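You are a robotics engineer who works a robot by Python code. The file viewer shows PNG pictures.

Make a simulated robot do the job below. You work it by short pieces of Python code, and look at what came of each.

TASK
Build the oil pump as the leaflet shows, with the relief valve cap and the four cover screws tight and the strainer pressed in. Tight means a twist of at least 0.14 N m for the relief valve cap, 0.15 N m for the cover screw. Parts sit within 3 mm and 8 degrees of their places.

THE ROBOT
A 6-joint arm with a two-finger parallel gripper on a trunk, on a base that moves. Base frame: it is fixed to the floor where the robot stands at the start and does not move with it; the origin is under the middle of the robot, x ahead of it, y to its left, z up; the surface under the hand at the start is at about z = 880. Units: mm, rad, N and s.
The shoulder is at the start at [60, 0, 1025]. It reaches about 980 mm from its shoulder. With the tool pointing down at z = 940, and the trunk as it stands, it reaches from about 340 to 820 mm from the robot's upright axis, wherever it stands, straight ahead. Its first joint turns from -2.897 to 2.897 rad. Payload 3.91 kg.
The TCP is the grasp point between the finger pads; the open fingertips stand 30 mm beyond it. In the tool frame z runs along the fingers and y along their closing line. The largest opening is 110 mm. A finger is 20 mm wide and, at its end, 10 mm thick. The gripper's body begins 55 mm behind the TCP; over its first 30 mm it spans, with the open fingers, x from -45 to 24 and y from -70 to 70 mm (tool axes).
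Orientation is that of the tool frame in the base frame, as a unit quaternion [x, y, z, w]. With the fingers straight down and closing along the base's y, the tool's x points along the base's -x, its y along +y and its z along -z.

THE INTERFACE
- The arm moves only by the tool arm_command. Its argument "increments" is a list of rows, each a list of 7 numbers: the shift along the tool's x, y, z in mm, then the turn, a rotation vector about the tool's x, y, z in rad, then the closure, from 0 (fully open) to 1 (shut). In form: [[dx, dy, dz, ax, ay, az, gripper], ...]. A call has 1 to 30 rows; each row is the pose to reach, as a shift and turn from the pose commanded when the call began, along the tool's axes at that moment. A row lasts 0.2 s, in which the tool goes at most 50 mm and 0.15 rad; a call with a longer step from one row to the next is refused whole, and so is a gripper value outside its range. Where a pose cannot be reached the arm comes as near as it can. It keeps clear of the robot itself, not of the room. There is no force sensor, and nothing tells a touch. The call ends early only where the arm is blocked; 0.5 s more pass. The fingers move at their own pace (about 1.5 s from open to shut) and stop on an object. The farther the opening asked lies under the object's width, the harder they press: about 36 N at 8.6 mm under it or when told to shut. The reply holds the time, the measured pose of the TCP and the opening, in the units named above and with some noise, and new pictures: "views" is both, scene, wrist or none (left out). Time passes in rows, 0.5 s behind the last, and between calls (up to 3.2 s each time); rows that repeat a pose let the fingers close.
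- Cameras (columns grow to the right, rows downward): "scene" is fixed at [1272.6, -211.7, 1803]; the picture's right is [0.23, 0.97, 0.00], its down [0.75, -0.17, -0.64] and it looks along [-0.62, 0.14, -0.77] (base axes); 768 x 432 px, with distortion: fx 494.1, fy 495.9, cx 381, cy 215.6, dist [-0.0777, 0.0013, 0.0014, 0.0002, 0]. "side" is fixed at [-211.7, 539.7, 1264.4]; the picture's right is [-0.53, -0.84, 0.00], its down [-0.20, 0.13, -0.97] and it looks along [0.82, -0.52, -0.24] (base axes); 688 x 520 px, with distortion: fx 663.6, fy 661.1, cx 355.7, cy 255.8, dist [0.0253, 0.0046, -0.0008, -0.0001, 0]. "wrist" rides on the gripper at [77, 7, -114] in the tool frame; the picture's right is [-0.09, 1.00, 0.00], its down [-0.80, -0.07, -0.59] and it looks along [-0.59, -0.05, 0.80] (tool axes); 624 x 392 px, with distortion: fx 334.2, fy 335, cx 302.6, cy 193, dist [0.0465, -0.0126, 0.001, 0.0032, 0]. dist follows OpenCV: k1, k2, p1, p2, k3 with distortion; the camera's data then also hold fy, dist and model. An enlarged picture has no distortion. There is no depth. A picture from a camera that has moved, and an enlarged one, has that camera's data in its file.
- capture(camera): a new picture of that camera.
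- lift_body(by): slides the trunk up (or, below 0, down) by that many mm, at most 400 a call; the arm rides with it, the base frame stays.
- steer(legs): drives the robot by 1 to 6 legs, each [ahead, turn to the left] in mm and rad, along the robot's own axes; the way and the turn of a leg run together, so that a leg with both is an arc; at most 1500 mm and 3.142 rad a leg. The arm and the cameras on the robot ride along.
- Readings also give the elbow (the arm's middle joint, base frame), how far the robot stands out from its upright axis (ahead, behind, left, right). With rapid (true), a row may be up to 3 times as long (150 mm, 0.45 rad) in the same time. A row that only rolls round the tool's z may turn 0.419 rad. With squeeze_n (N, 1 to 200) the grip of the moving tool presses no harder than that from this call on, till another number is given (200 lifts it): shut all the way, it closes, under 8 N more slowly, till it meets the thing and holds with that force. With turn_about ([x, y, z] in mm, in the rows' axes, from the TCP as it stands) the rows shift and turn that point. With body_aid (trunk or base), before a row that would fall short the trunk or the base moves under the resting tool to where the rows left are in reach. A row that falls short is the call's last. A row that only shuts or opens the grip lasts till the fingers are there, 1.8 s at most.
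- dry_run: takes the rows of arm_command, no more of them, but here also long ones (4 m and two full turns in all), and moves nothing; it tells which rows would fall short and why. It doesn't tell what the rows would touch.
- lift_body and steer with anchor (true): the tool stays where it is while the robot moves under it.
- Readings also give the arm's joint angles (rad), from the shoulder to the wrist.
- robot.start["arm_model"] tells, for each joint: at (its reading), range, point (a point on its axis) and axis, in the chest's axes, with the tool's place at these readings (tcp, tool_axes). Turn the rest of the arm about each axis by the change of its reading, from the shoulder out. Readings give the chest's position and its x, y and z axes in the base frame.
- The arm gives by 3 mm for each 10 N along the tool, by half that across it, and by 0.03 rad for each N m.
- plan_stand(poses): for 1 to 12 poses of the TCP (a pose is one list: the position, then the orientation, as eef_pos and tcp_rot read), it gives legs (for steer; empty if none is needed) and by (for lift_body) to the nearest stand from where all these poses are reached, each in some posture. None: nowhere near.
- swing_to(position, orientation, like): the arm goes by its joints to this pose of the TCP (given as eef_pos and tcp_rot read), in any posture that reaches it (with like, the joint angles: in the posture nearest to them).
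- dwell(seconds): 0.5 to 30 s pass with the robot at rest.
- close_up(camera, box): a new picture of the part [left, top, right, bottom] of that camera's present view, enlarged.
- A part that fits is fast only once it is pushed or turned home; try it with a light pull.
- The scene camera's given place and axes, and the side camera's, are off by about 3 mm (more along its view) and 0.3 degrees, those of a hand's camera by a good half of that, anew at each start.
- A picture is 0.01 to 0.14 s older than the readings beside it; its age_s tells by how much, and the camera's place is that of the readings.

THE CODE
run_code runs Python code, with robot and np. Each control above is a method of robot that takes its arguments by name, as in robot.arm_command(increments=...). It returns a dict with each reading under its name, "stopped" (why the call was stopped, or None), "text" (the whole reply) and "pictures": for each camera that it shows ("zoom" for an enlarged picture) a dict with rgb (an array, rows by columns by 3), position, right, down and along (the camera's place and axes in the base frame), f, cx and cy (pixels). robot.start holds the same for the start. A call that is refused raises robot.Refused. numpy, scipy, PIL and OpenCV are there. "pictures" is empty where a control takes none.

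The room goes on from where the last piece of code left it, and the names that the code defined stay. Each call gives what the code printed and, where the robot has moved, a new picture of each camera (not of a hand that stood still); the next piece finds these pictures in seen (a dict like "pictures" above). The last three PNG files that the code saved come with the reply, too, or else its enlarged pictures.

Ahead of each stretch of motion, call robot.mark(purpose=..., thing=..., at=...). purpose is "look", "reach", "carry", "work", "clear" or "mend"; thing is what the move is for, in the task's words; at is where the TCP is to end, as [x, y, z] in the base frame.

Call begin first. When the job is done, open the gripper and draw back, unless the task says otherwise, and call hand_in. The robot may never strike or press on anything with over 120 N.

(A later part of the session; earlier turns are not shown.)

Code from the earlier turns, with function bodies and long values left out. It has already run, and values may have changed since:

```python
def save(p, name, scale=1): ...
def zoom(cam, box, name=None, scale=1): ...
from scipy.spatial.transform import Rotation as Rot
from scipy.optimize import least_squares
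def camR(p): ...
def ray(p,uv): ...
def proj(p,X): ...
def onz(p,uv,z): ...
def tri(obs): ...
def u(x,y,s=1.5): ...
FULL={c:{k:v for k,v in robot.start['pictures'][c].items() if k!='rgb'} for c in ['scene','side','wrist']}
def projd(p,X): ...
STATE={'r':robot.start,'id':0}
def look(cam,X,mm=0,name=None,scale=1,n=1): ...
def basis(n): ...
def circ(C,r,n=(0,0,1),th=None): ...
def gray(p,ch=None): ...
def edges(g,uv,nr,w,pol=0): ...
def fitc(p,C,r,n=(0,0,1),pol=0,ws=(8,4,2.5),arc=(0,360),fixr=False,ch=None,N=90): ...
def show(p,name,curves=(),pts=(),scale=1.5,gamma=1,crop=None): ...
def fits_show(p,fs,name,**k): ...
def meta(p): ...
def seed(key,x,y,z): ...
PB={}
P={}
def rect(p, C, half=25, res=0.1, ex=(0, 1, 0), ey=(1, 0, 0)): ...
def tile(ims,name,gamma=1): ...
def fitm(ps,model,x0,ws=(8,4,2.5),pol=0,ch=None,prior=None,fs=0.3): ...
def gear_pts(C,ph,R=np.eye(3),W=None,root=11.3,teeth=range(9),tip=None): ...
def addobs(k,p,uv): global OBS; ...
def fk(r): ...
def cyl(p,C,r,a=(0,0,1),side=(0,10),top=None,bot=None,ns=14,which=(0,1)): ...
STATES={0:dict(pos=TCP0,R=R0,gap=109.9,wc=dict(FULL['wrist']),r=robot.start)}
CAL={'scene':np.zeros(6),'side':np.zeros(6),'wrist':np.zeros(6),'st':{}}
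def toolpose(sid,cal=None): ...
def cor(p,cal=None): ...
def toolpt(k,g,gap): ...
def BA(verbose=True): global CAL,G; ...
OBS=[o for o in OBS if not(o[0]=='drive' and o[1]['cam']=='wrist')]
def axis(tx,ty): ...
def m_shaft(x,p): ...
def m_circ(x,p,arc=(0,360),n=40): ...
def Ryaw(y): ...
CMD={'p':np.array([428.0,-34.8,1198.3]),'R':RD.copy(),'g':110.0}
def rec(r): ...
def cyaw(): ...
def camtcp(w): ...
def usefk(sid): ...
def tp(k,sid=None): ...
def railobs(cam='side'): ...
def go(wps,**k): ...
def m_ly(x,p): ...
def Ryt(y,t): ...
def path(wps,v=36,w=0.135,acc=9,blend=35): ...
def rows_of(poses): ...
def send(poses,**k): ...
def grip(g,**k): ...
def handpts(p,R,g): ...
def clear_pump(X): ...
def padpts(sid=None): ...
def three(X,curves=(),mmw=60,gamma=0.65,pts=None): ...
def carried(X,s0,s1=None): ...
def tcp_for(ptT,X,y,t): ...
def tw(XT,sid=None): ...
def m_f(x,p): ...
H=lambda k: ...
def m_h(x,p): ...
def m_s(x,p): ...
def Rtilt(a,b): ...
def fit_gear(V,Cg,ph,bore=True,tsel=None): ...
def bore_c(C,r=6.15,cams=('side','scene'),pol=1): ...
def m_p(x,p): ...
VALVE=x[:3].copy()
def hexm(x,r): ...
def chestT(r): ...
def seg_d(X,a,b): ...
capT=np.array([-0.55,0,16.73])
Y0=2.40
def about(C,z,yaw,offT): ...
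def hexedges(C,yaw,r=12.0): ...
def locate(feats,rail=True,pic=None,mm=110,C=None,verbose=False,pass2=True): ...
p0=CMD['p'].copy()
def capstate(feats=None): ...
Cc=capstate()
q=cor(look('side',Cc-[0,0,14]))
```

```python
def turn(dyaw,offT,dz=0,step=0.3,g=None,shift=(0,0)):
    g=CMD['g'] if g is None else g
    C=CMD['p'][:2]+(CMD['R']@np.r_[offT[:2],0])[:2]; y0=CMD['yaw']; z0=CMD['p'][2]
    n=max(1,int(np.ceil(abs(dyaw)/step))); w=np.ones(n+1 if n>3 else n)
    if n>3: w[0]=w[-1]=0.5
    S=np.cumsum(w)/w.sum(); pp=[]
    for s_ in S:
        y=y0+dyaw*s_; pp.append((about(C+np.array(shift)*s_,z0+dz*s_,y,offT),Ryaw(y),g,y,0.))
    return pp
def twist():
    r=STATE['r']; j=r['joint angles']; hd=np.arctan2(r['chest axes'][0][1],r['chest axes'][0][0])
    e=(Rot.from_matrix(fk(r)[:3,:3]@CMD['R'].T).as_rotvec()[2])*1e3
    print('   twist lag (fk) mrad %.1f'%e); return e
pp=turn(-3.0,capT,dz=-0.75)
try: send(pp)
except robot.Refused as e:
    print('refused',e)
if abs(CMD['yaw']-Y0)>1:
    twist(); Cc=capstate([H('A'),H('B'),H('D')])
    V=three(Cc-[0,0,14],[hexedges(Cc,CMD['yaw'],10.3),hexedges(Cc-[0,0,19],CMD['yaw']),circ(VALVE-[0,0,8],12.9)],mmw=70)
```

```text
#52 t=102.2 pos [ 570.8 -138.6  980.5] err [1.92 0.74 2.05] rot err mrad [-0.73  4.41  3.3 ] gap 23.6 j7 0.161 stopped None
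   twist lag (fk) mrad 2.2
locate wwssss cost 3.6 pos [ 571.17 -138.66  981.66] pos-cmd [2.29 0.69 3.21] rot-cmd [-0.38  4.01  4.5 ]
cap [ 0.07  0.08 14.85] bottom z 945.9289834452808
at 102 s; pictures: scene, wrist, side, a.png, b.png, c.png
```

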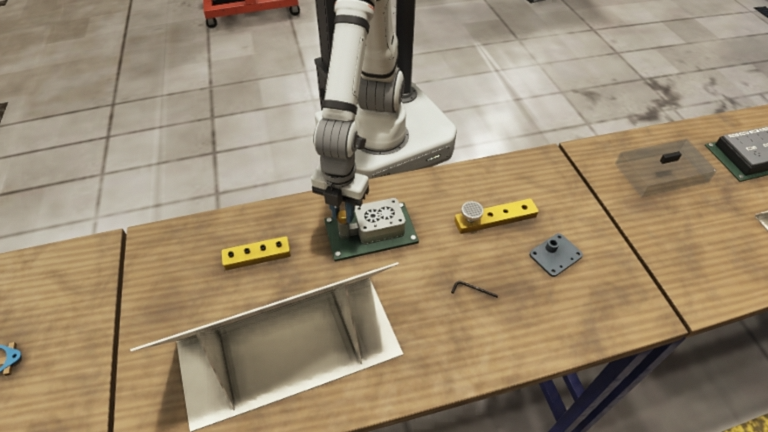

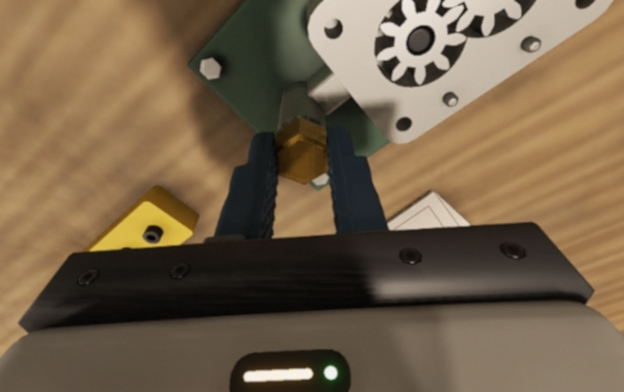

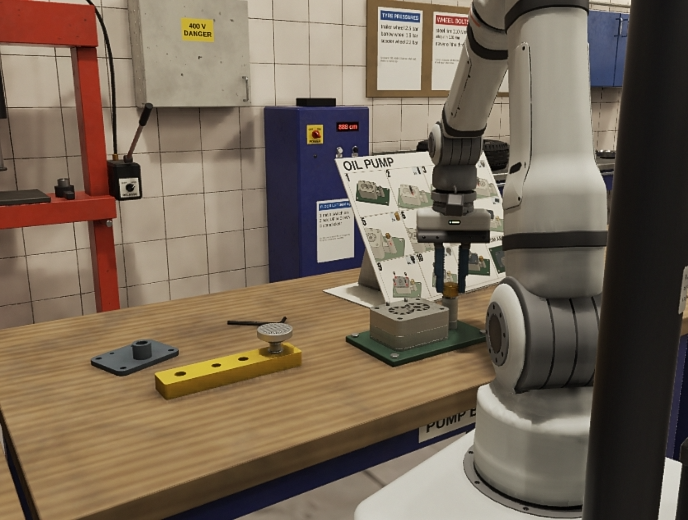

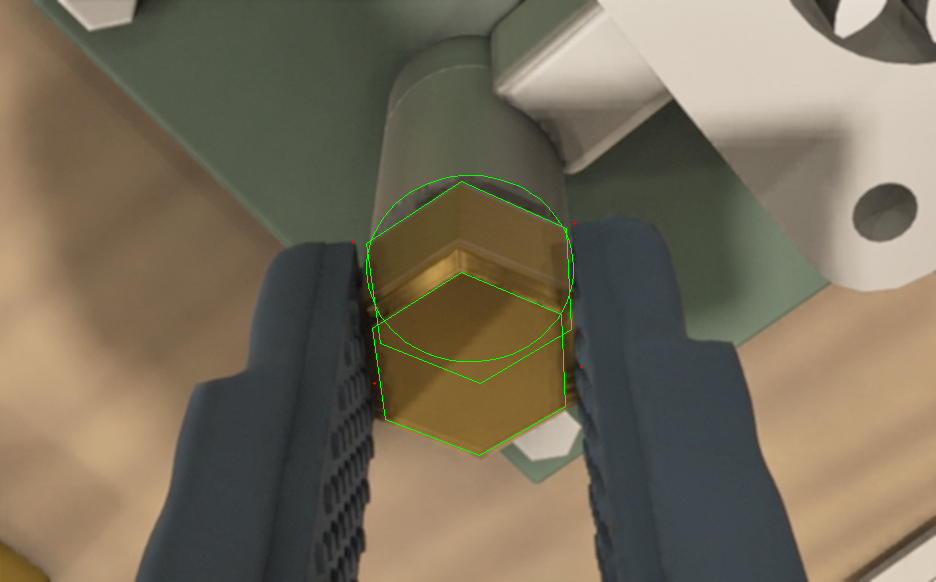

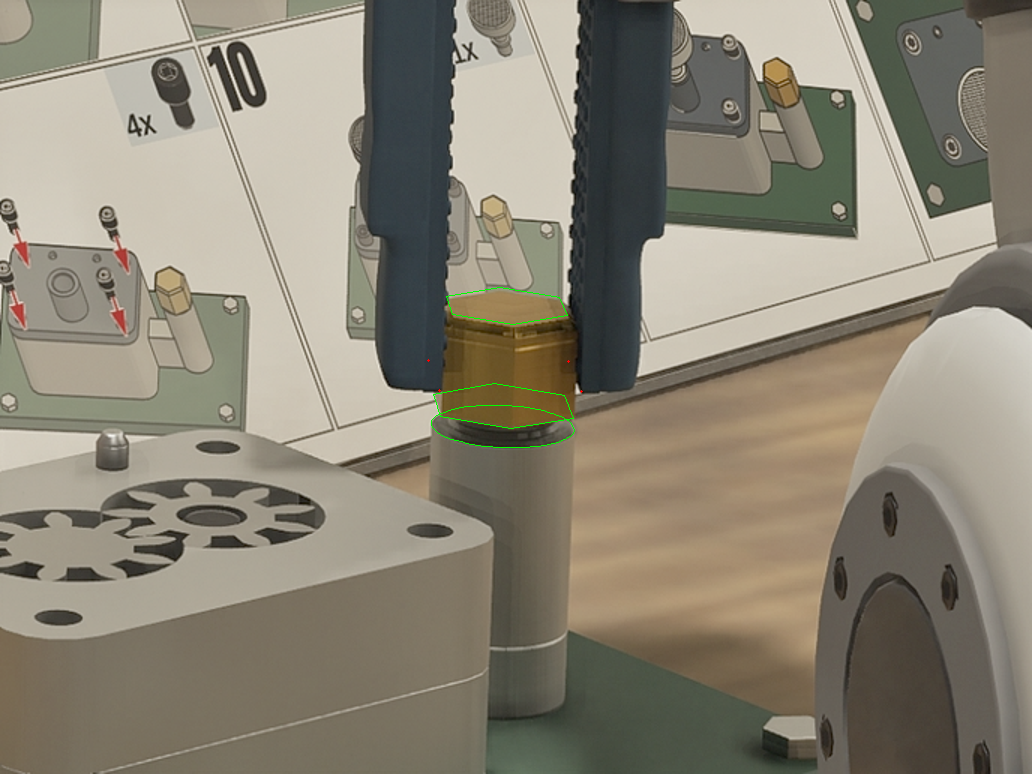

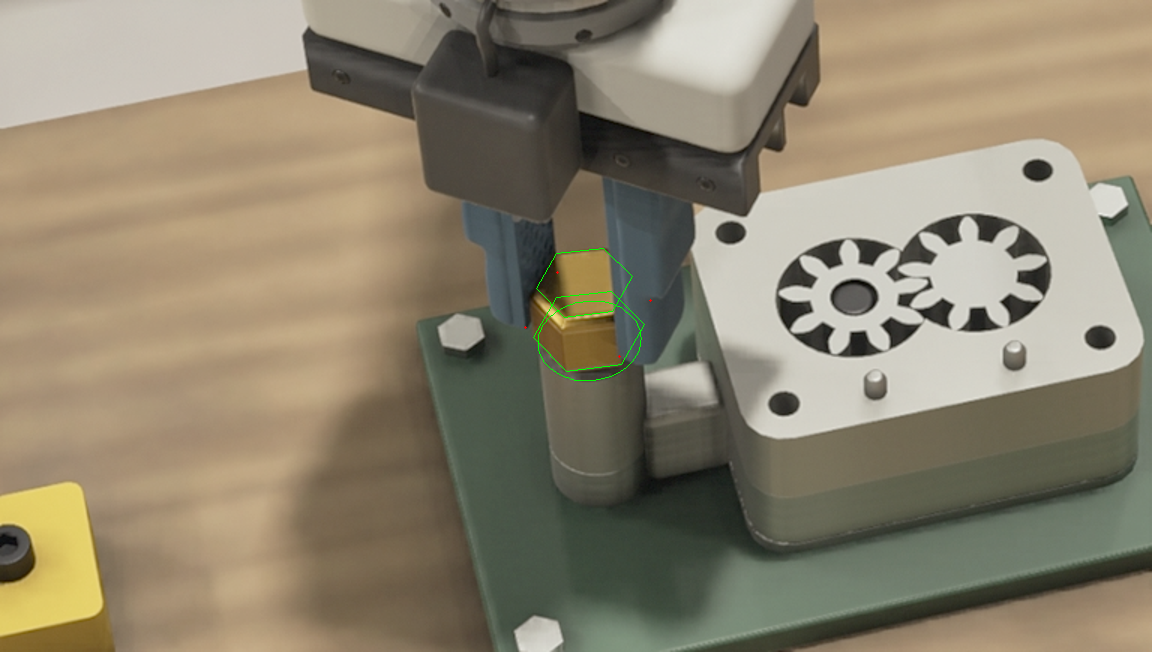

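```python
send(turn(-2.7,capT,dz=-0.3,step=0.36)); twist()
Cc=capstate([H('A'),H('B'),H('C'),H('D')])
def capz(guess_yaw):
    """height and phase of the cap from its lower and upper edges in the side and scene views"""
    qs=[cor(look(c,VALVE+[0,0,4],n=2)) for c in('side','scene')]
    return qs
V=three(Cc-[0,0,14],[hexedges(Cc,CMD['yaw'],10.3),hexedges(Cc-[0,0,19],CMD['yaw']),circ(VALVE-[0,0,8],12.9)],mmw=70)
```

```text
#53 t=104.4 pos [ 572.  -140.4  980.8] err [ 2.12 -0.66  2.65] rot err mrad [-0.16 -1.99  0.26] gap 23.6 j7 2.857 stopped None
   twist lag (fk) mrad -0.1
locate wwsss cost 5.4 pos [ 571.99 -139.1   981.03] pos-cmd [2.11 0.64 2.88] rot-cmd [-0.03 -0.29  2.51]
cap [-0.04  0.04 14.22] bottom z 945.3016711102074
at 104 s; pictures: scene, wrist, side, a.png, b.png, c.png
```

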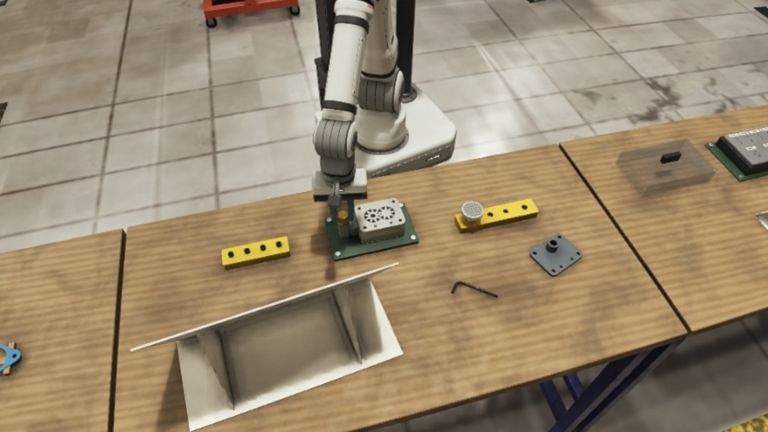

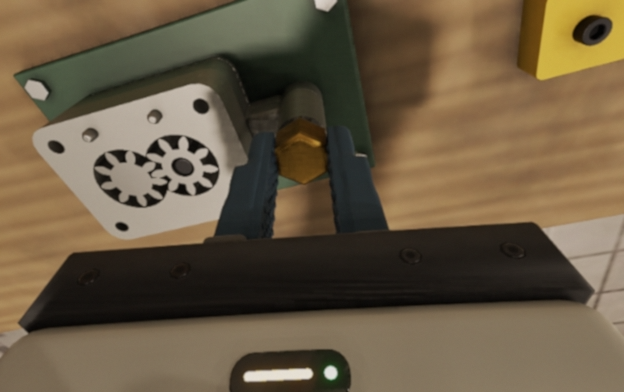

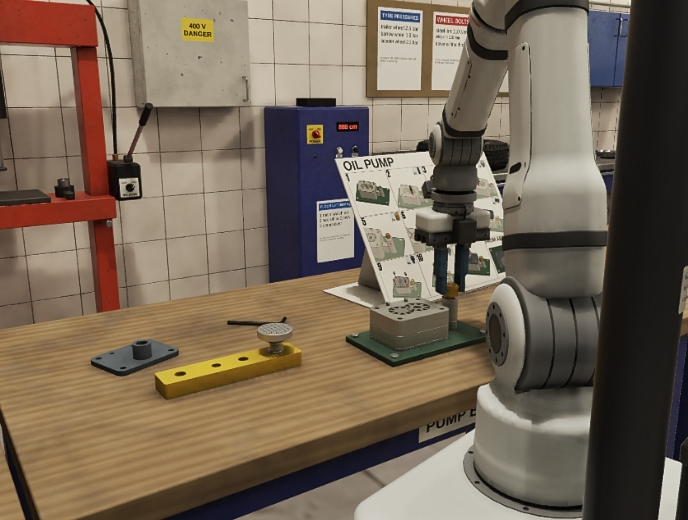

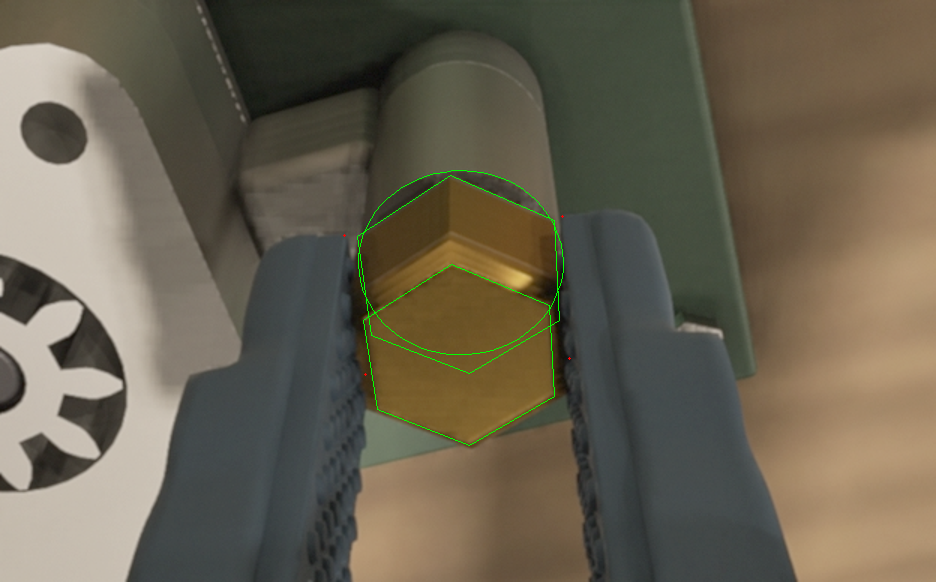

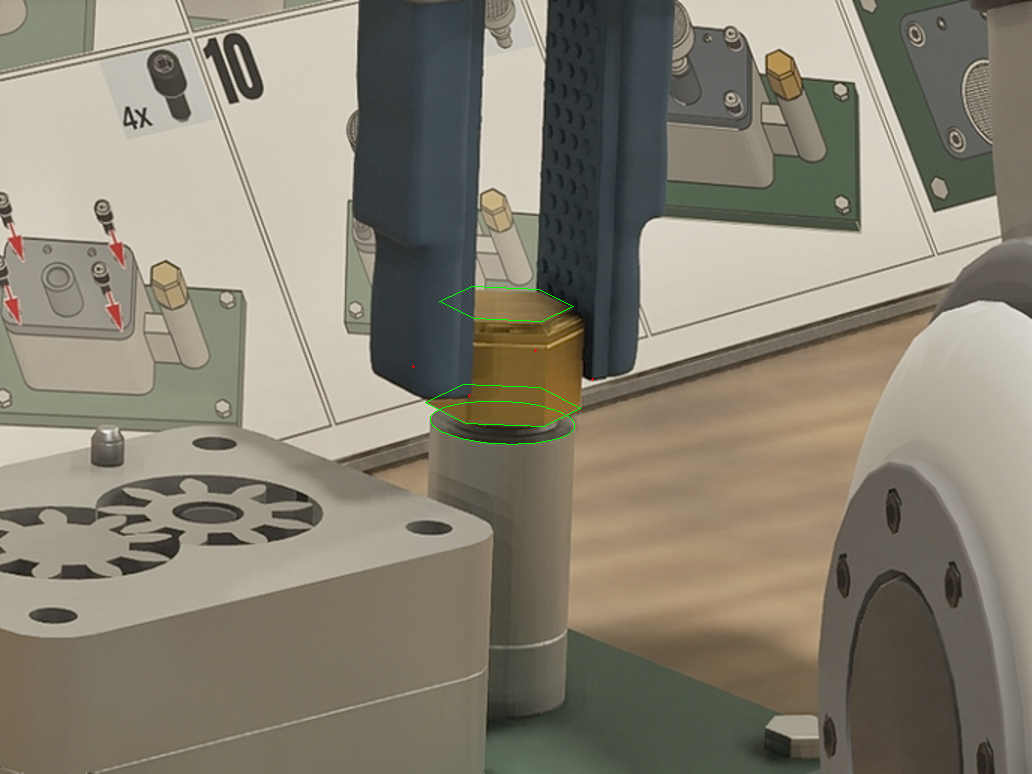

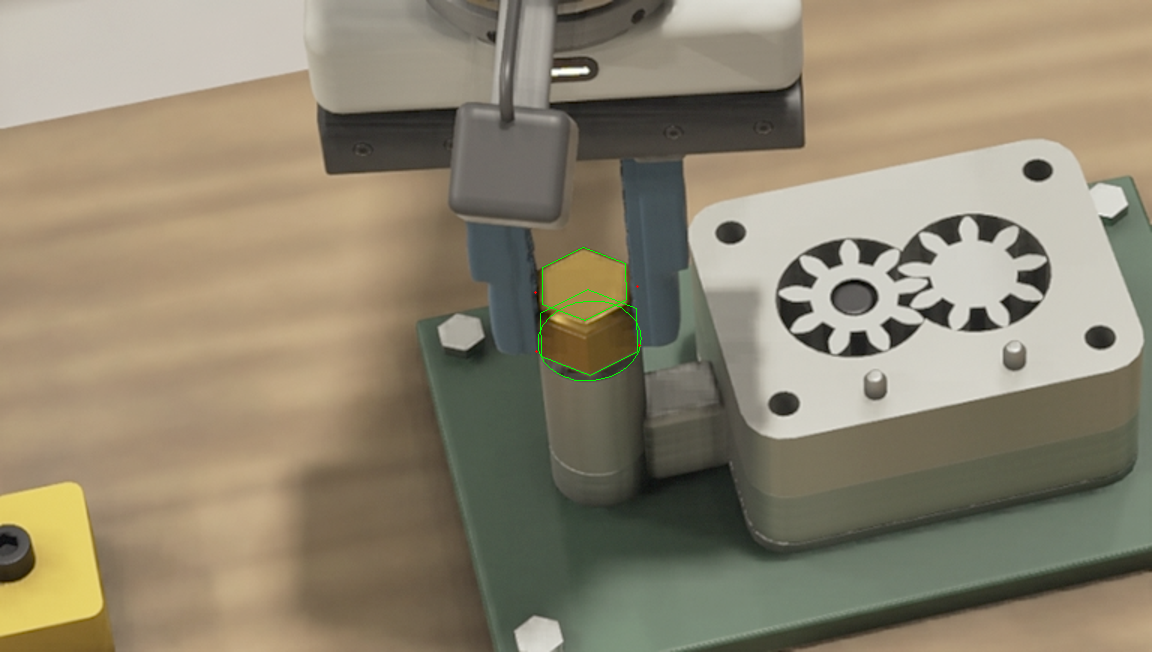

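```python
CC=CMD['p'][:2]+(CMD['R']@np.r_[capT[:2],0])[:2]; print(CC)
def roll_rows(C,y0,y1,z0,z1,g,step=0.38,offT=np.zeros(3)):
    n=max(1,int(np.ceil(abs(y1-y0)/step))); w=np.ones(n+1 if n>3 else n)
    if n>3: w[0]=w[-1]=0.5
    return [(about(C,z0+(z1-z0)*s_,y0+(y1-y0)*s_,offT),Ryaw(y0+(y1-y0)*s_),g,y0+(y1-y0)*s_,0.) for s_ in np.cumsum(w)/w.sum()]
def hold(g,dz=0): return (CMD['p']+[0,0,dz],CMD['R'],g,CMD['yaw'],0.)
def rewind(C,back,z,gopen,gclose=0,unload=0,step=0.4):
    pp=[]; p=CMD['p']+[0,0,unload]; y=CMD['yaw']
    if unload: pp.append((p,CMD['R'],CMD['g'],y,0.))
    pp.append((p,CMD['R'],gopen,y,0.))
    pp+=roll_rows(C,y,y+back,p[2],z,gopen,step); q=pp[-1]
    pp.append((q[0],q[1],gopen,q[3],0.)); pp.append((q[0],q[1],gclose,q[3],0.))
    return pp
def hex_fit(yaw,zg):
    qs=[cor(look(c,VALVE+[0,0,8],n=2)) for c in('side','scene')]
    return qs
send(rewind(CC,5*np.pi/3,980.6,36,0,unload=2.2)); twist()
capT=np.array([0,0,16.73]); Cc=capstate()
q=cor(look('side',VALVE+[0,0,4])); show(q,'a.png',[hexedges(np.r_[VALVE[:2],964.3],CMD['yaw'],10.3),hexedges(np.r_[VALVE[:2],945.3],CMD['yaw']),circ(VALVE-[0,0,8],12.9)],gamma=.6,scale=3,crop=(700,450,1350,1100))
```

```text
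[ 569.34 -139.65]
#54 t=109.0 pos [ 570.2 -138.1  980. ] err [ 0.86  1.55 -0.6 ] rot err mrad [-1.65  1.13  4.64] gap 23.6 j7 -2.375 stopped None
   twist lag (fk) mrad 0.5
locate ws cost 1.9 pos [ 571.36 -138.85  980.74] pos-cmd [2.02 0.8  0.14] rot-cmd [-1.45  1.08  0.04]
cap [-0.15  0.18 13.93] bottom z 945.0149462572067
at 109 s; pictures: scene, wrist, side, a.png
```

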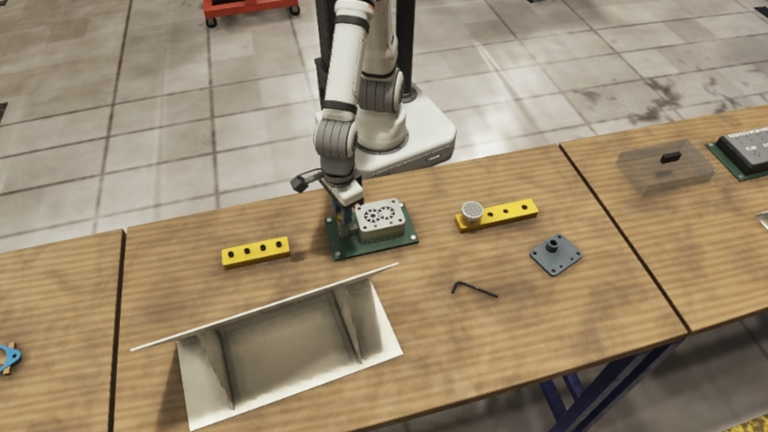

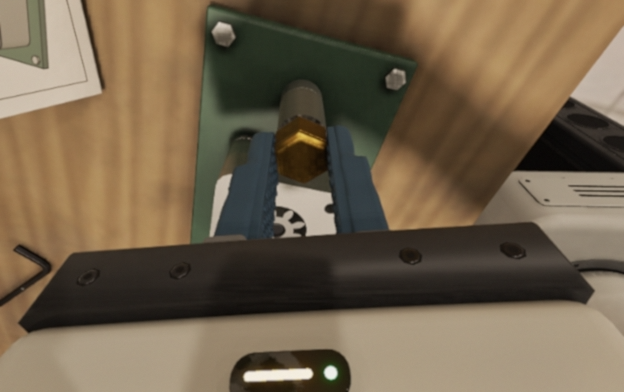

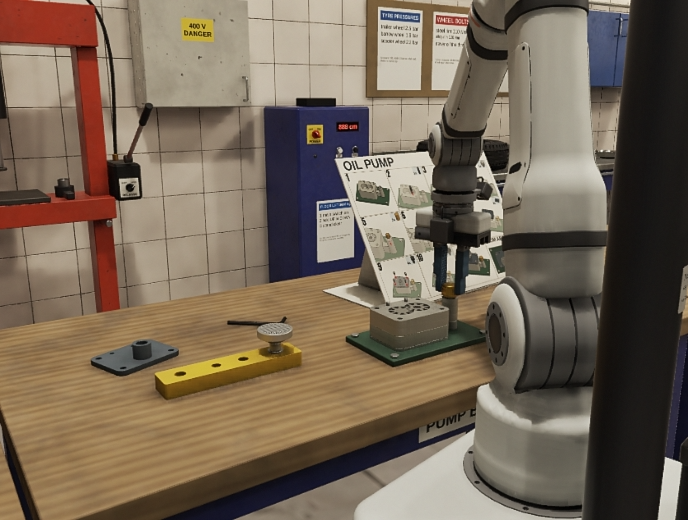

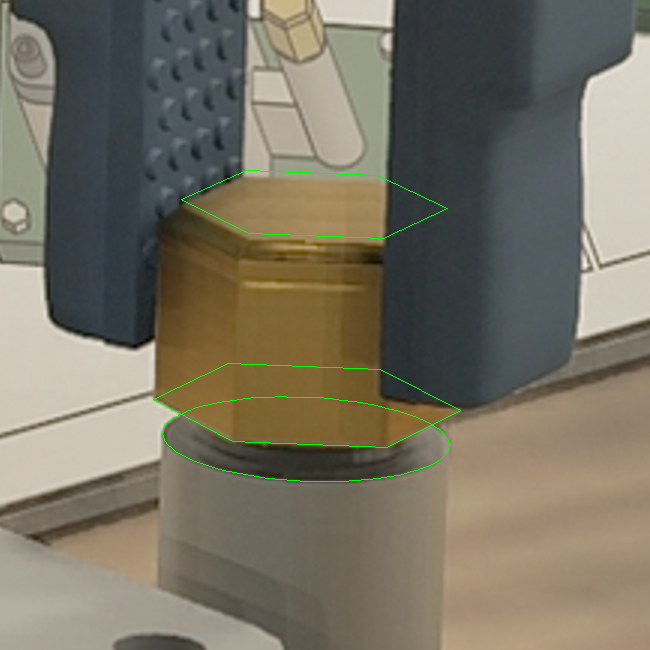

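```python
def capview(name='a.png',zb=None):
    q=cor(look('side',VALVE+[0,0,4],n=2)); yaw=CMD['yaw']
    # fit the height of the lower front edges
    def m(x,p):
        X,N,T=hexm(np.r_[VALVE[:2],x[0],yaw+np.pi/2+x[1]],12.0); v=p['position']-VALVE; v[2]=0; v/=np.linalg.norm(v)
        k=(N@v>0.75); return X[k],np.tile([0,0,-1.],(k.sum(),1)),T[k]
    x,rms,e=fitm([q],m,[zb,0],ws=(6,3,2),pol=-1,ch=(1,0,-0.6),prior=lambda x:x[1]*20); print('   cap bottom z %.2f  dphase %.1f deg rms %.2f'%(x[0],np.degrees(x[1]),rms))
    show(q,name,[hexedges(np.r_[VALVE[:2],x[0]+19],yaw+np.pi/2-np.pi/6,10.3),hexedges(np.r_[VALVE[:2],x[0]],yaw+np.pi/2-np.pi/6),circ(VALVE-[0,0,8],12.9)],gamma=.6,scale=3,crop=(700,450,1350,1100)); return x[0]
capview('a.png',945.3)
send(roll_rows(CC,CMD['yaw'],CMD['yaw']-5*np.pi/3,CMD['p'][2],CMD['p'][2]-1.7,0,0.36)); twist()
capview('b.png',944.05)
```

```text
cap bottom z 945.26  dphase 0.0 deg rms 0.10
#55 t=112.8 pos [ 570.3 -138.6  980.5] err [0.96 1.05 1.6 ] rot err mrad [-2.15 -1.84 -1.73] gap 23.6 j7 2.862 stopped None
   twist lag (fk) mrad -1.2
   cap bottom z 944.01  dphase -0.0 deg rms 0.04
at 113 s; pictures: scene, wrist, side, a.png, b.png
```

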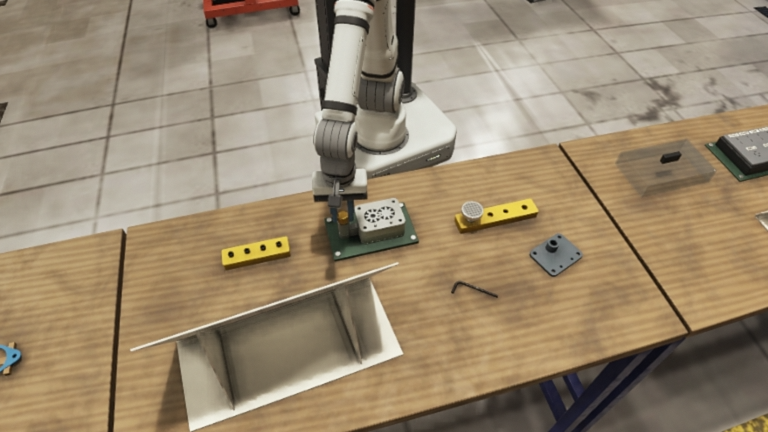

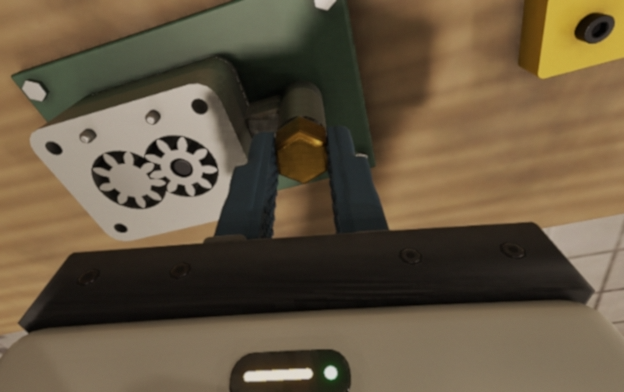

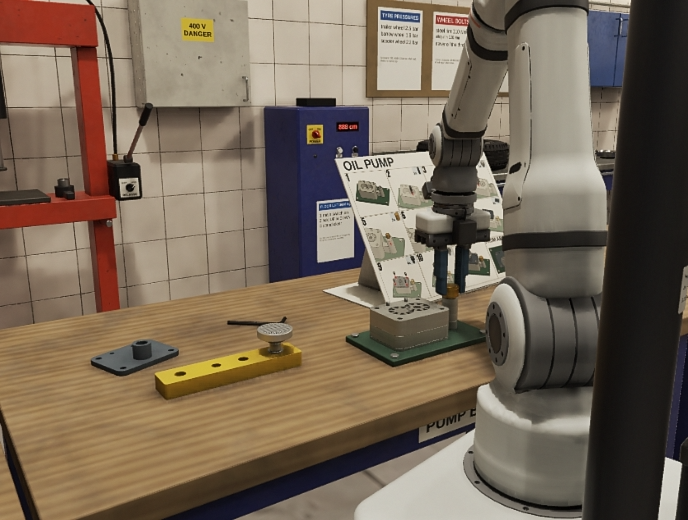

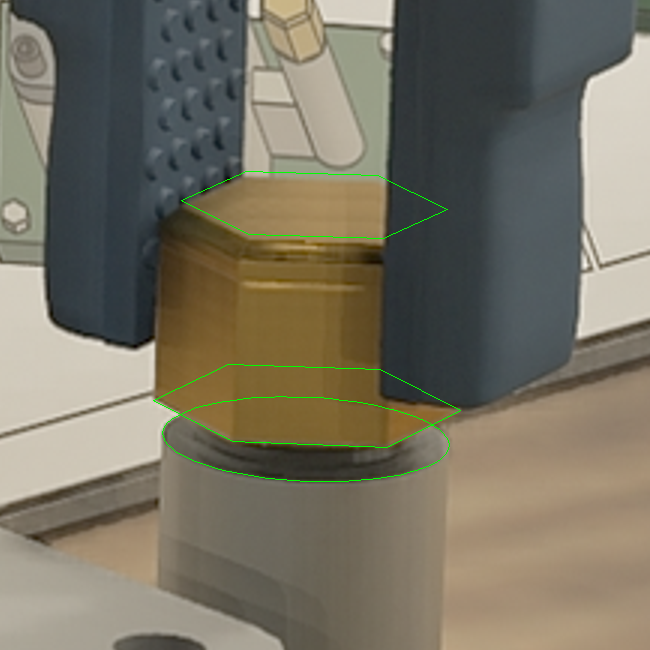

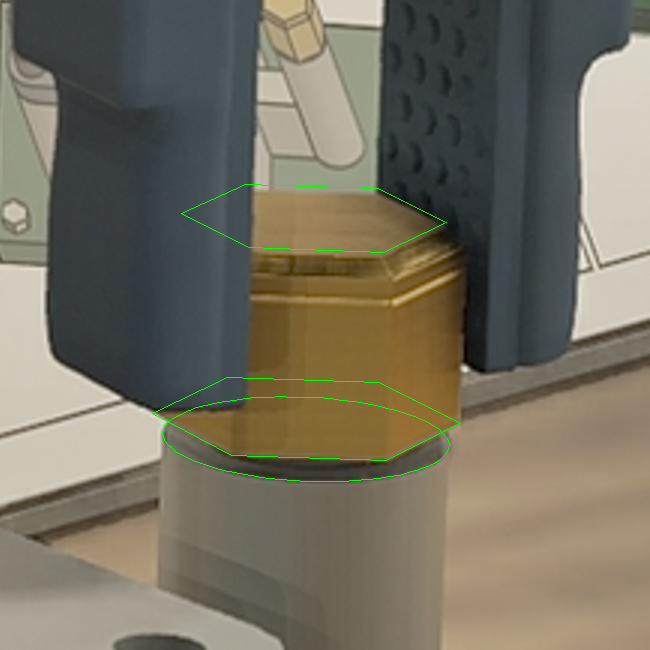

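```python
send(rewind(CC,5*np.pi/3,979.2,36,0,unload=0.5)); l0=twist()
send(roll_rows(CC,CMD['yaw'],CMD['yaw']-np.pi,CMD['p'][2],CMD['p'][2]-1.0,0,0.36)); l=twist()
zb=capview('a.png',943.26)
if l<7 and STATE['r']['finger_gap']<23.9 and zb<943.4:
    send(roll_rows(CC,CMD['yaw'],CMD['yaw']-2*np.pi/3,CMD['p'][2],CMD['p'][2]-0.5,0,0.3)); l=twist()
    zb=capview('b.png',942.76)
```

```text
#56 t=117.4 pos [ 570.6 -138.7  980.6] err [1.26 0.95 1.4 ] rot err mrad [1.13 1.65 7.42] gap 23.6 j7 -2.382 stopped None
   twist lag (fk) mrad 5.4
#57 t=119.9 pos [ 571.4 -138.4  977.8] err [ 2.06  1.25 -0.4 ] rot err mrad [ 0.    0.   -4.22] gap 23.6 j7 0.764 stopped None
   twist lag (fk) mrad -1.4
   cap bottom z 943.31  dphase -0.1 deg rms 0.08
#58 t=121.8 pos [ 571.3 -138.3  977.3] err [ 1.96  1.35 -0.4 ] rot err mrad [-2.31 -3.83  0.26] gap 23.6 j7 2.859 stopped None
   twist lag (fk) mrad -0.6
   cap bottom z 942.81  dphase 0.1 deg rms 0.06
at 122 s; pictures: scene, wrist, side, a.png, b.png
```

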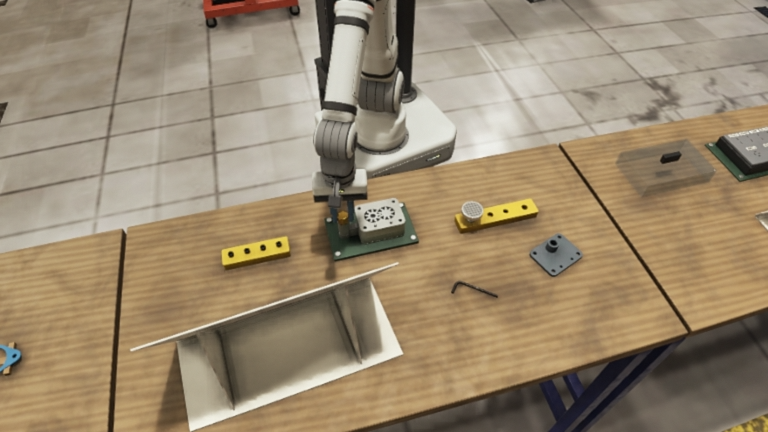

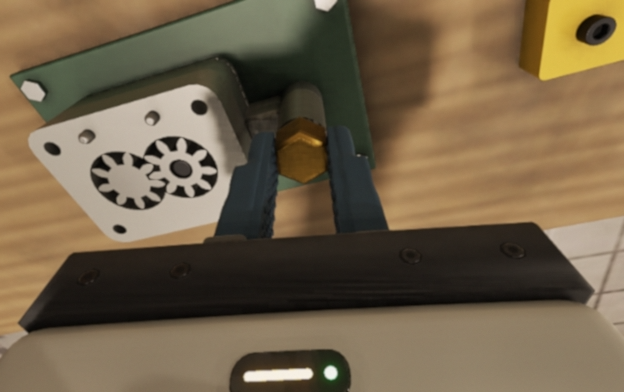

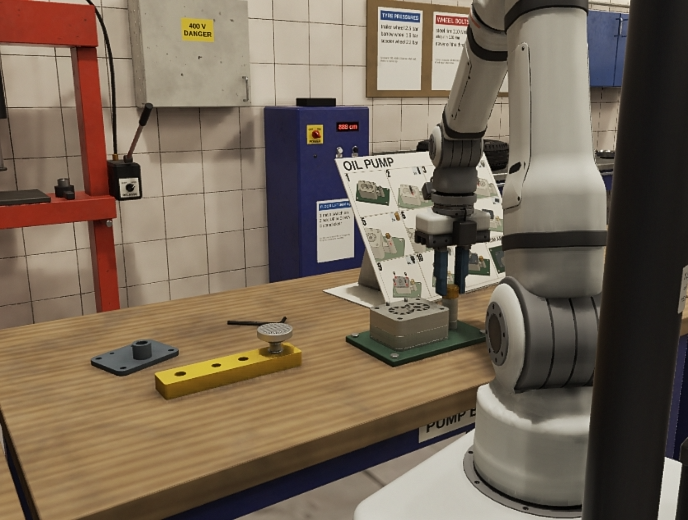

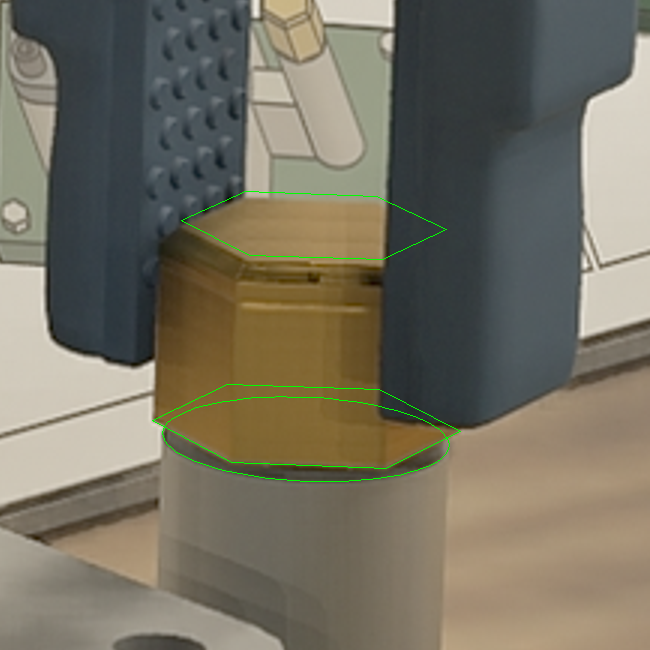

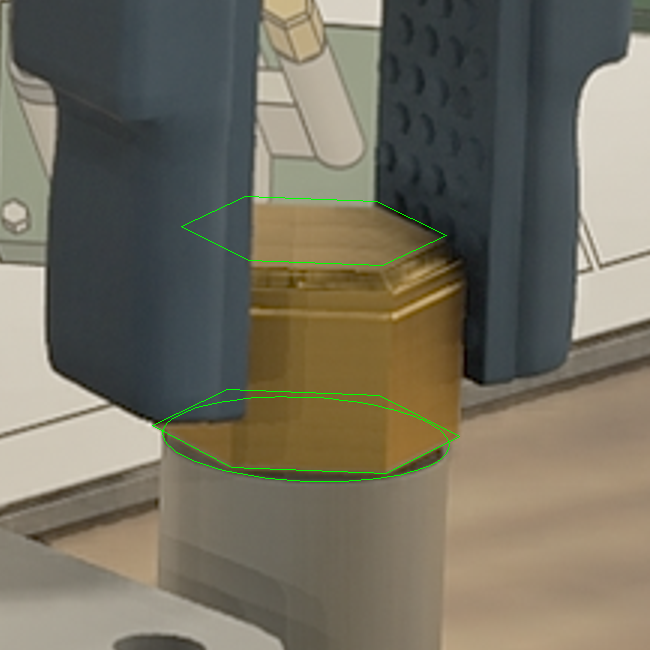

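```python
send(rewind(CC,5*np.pi/3,978.0,36,0)); twist()
send(roll_rows(CC,CMD['yaw'],CMD['yaw']-2.4,CMD['p'][2],CMD['p'][2]-0.6,0,0.32)); l=twist()
for i in range(8):
    if l>10 or STATE['r']['finger_gap']>23.9: break
    send(roll_rows(CC,CMD['yaw'],CMD['yaw']-0.2,CMD['p'][2],CMD['p'][2]-0.04,0,0.1)); l=twist()
zb=capview('a.png',942.15)
q=cor(look('wrist',VALVE+[0,0,11],40,n=2)); show(q,'b.png',[hexedges(np.r_[VALVE[:2],zb+19],CMD['yaw'],10.3)],gamma=.6)
```

```text
#59 t=126.3 pos [ 569.9 -138.8  978.1] err [0.56 0.85 0.1 ] rot err mrad [-0.51  2.78  4.64] gap 23.6 j7 -2.381 stopped None
   twist lag (fk) mrad 4.4
#60 t=128.5 pos [ 572.2 -139.8  977.3] err [ 2.86 -0.15 -0.1 ] rot err mrad [ 1.49 -2.41  4.12] gap 23.6 j7 0.017 stopped None
   twist lag (fk) mrad 4.0
#61 t=129.1 pos [ 572.1 -140.   977.2] err [ 2.76 -0.35 -0.16] rot err mrad [ 1.24 -2.54 14.82] gap 23.6 j7 0.206 stopped None
   twist lag (fk) mrad 14.3
   cap bottom z 942.34  dphase 0.2 deg rms 0.13
at 129 s; pictures: scene, wrist, side, a.png, b.png
```

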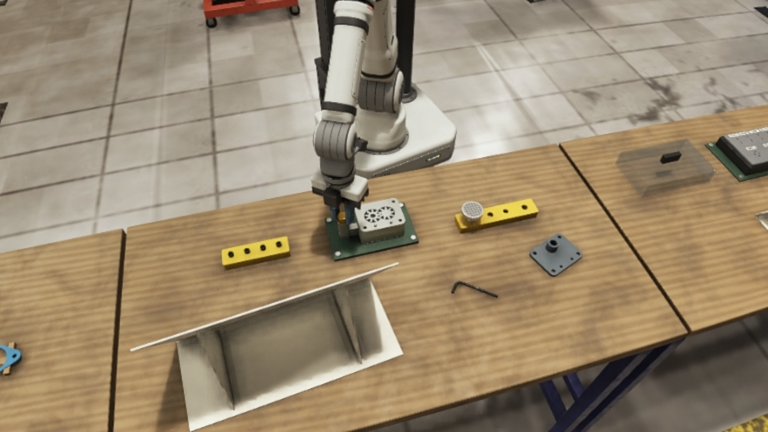

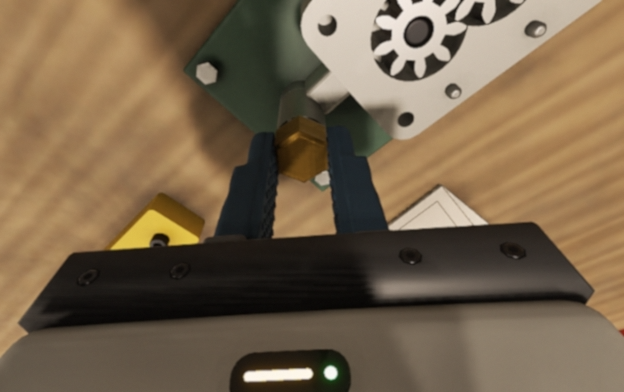

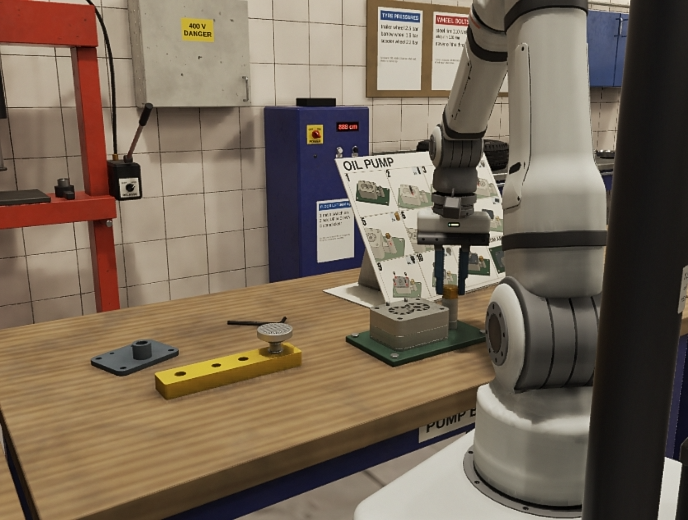

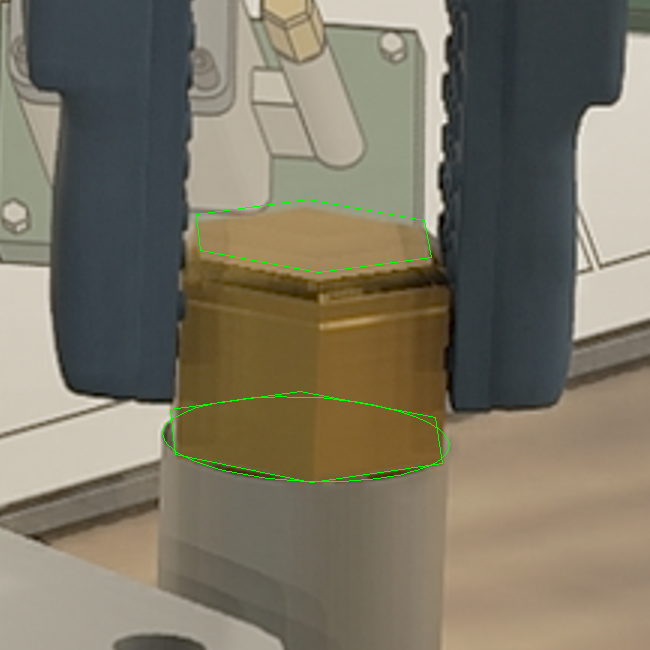

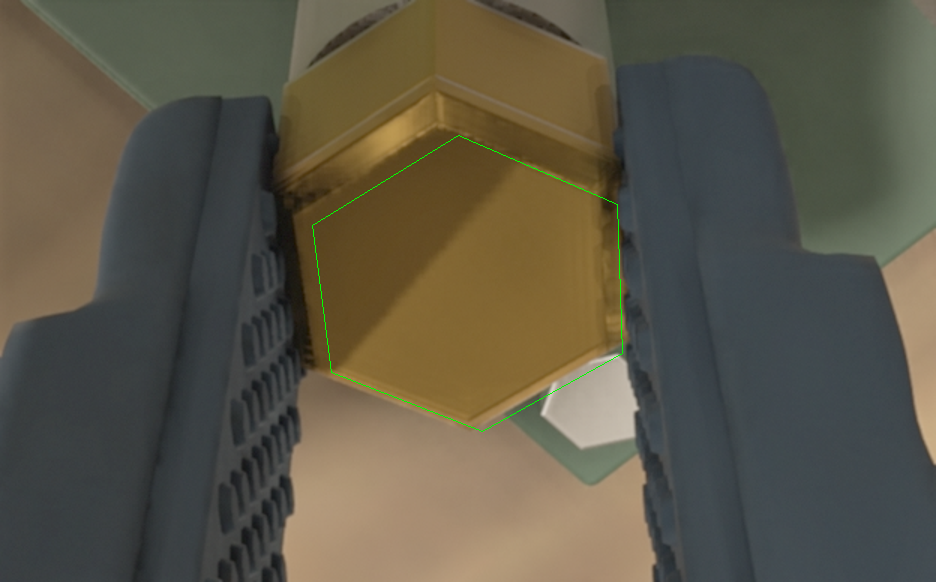

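```python
send(roll_rows(CC,CMD['yaw'],CMD['yaw']-0.06,CMD['p'][2],CMD['p'][2],0,0.06)); l=twist()
locate([H('A'),H('D')],C=[570,-100,940],mm=100)
# the cover, measured with the calibrated cameras
pc=[cor(look(c,[728,320,895],n=3)) for c in('side','scene')]
cvp={}
for k,o in [(o[0],o) for o in OBS if o[0][0]=='c' and o[1]['cam']=='scene']: cvp[k]=onz(cor(o[1]),o[2],888.1)
print(cvp)
B0=tri([(cor(P['s_cover']),(266,188)),(cor(P['c_cover']),(1116-692,151))])[0]; print(B0)
x,rms,e=fitm(pc,lambda x,p:m_circ(x,p),list(B0)+[7.5],pol=1,ws=(4,3,2)); print('boss bore',x,rms); BOSS=x.copy()
y,rms,e=fitm(pc[1:],lambda y,p:m_circ(np.r_[BOSS[:3],y[0]],p,(-80,80)),[12.5],pol=-1,ws=(6,3,2)); print('boss r',y,rms)
tile([np.array(show(p,None,[circ(BOSS[:3],BOSS[3]),circ(BOSS[:3],y[0])]+[circ(v,4.4 if len(k)==2 else 3.3) for k,v in cvp.items()],scale=1.6,gamma=.6))[100:700,250:950] for p in pc],'a.png')
pb=[cor(PB[c]) for c in('scene','side','wrist')]
for a_,b_,c_ in[((624,386),(404,285),(506,489)),((763,357),(244,317),(720,463))]:
    print('dowel',tri([(pb[0],u(*a_)),(pb[1],u(*b_)),(pb[2],u(*c_))]))
```

```text
#62 t=129.8 pos [ 572.1 -140.   977.2] err [ 2.76 -0.35 -0.16] rot err mrad [-0.71 -1.87 13.49] gap 23.6 j7 0.267 stopped None
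   twist lag (fk) mrad 14.0
locate wwssss cost 2.4 pos [ 571.99 -139.47  977.93] pos-cmd [2.65 0.18 0.57] rot-cmd [ 0.83 -4.04 13.77]
{'cB': array([690.94, 349.17, 888.1 ]), 'cA': array([720.68, 272.73, 888.1 ]), 'cC': array([745.01, 370.13, 888.1 ]), 'cd2': array([755.19, 349.44, 888.1 ]), 'cD': array([774.73, 293.7 , 888.1 ]), 'cd1': array([768.21, 315.89, 888.1 ])}
[717.76 314.9  910.18]
boss bore [717.16 315.16 909.67   8.15] 0.42254862829739637
boss r [12.47] 0.19287837823025486
dowel (array([600.39, -72.04, 943.65]), array([0.25, 0.2 , 0.1 ]))
dowel (array([598.97, -36.1 , 943.67]), array([0.39, 0.57, 0.56]))
at 130 s; pictures: scene, wrist, side, a.png
```

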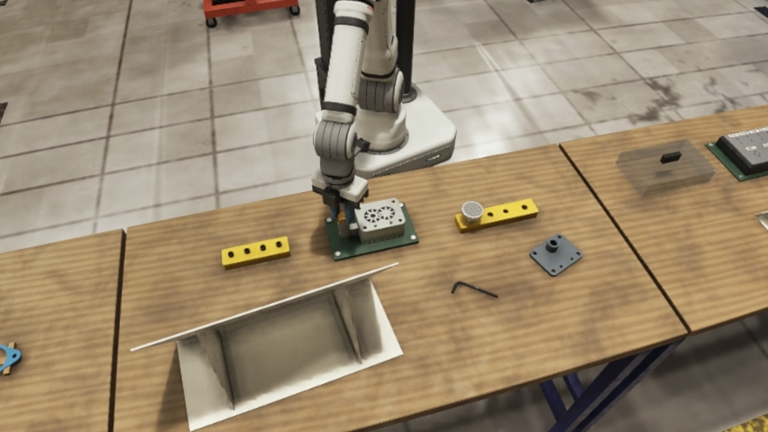

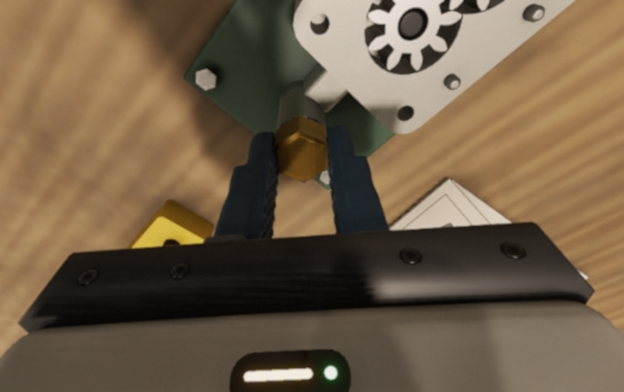

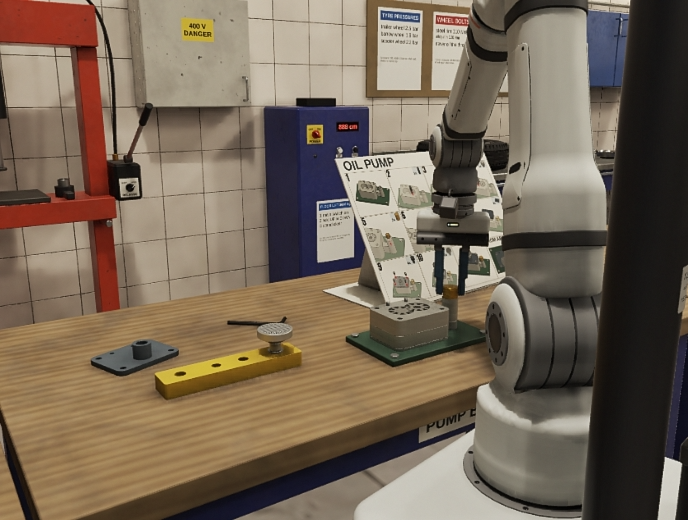

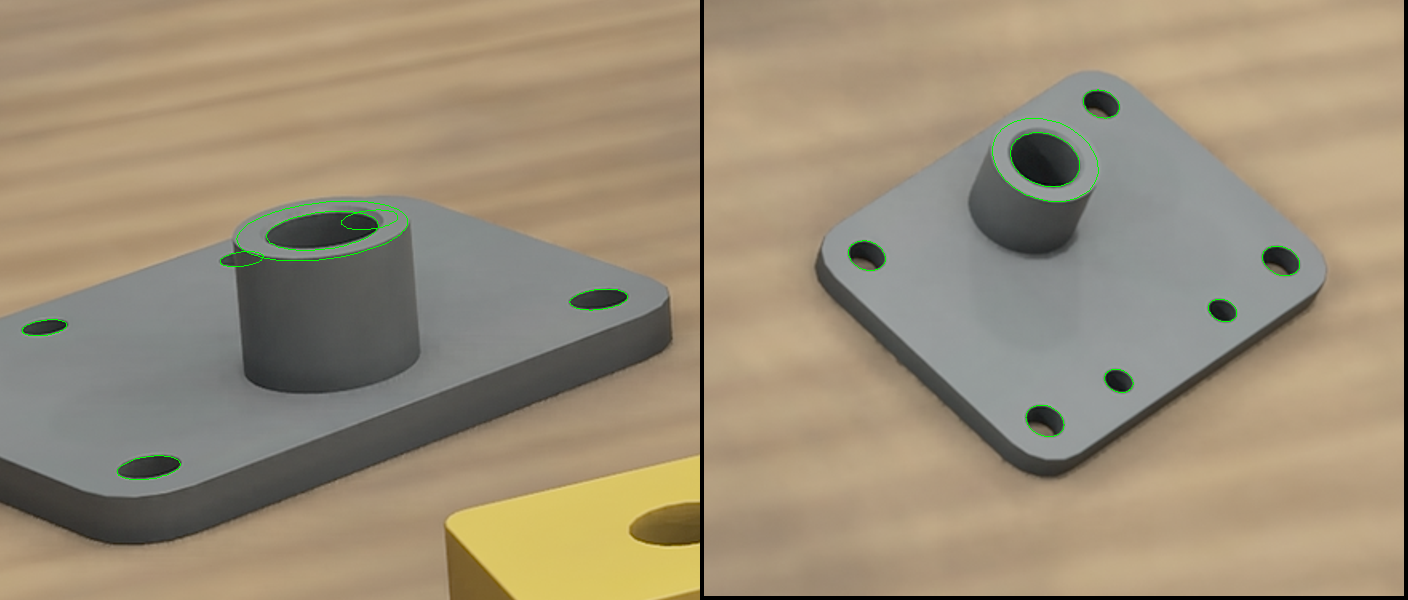

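```python
def cap_rel(name=None):
    q=cor(look('wrist',VALVE+[0,0,11],40,n=2))
    def m(x,p):
        X,N,T=hexm(np.r_[x[0],x[1],961.1,x[2]],10.3); t,R=toolpose(STATE['id']); k=np.abs(N@R[:,1])<0.8; k&=(N@R[:,0]>0); return X[k],N[k],T[k]
    t,R=toolpose(STATE['id']); yaw=np.arctan2(-R[1,0],-R[0,0])
    x,rms,e=fitm([q],m,[t[0],t[1],yaw+np.pi/2],ws=(12,5,3),pol=0); print('   cap phase rel. to hand %.1f mrad, world %.3f, rms %.2f'%((x[2]-yaw-np.pi/2)*1e3,x[2]-np.pi/2,rms))
    if name: show(q,name,pts=proj(q,m(x,q)[0]),gamma=.6)
cap_rel('a.png')
for i in range(3):
    send(roll_rows(CC,CMD['yaw'],CMD['yaw']-0.14,CMD['p'][2],CMD['p'][2],0,0.07)); l=twist(); cap_rel('b.png')
    if l>21 or STATE['r']['finger_gap']>23.9: break
```

```text
Traceback (most recent call last):
  File "code71", line 9, in <module>
    cap_rel('a.png')
    ~~~~~~~^^^^^^^^^
  File "code71", line 7, in cap_rel
    x,rms,e=fitm([q],m,[t[0],t[1],yaw+np.pi/2],ws=(12,5,3),pol=0); print('   cap phase rel. to hand %.1f mrad, world %.3f, rms %.2f'%((x[2]-yaw-np.pi/2)*1e3,x[2]-np.pi/2,rms))
            ~~~~^^^^^^^^^^^^^^^^^^^^^^^^^^^^^^^^^^^^^^^^^^^^^^^^^
  File "code12", line 16, in fitm
    s=least_squares(f,x,loss='soft_l1',f_scale=fs,x_scale='jac'); x=s.x
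  File "code12", line 13, in f
    r=[wt*((proj(p,model(x,p)[0])-e)*nr).sum(1) for p,e,nr,wt in D]
            ~~~~~~~~~~~~~~~~~~~~~^~
ValueError: operands could not be broadcast together with shapes (7,2) (14,2)
at 130 s; pictures: 535_zoom.png, 536_zoom.png
```

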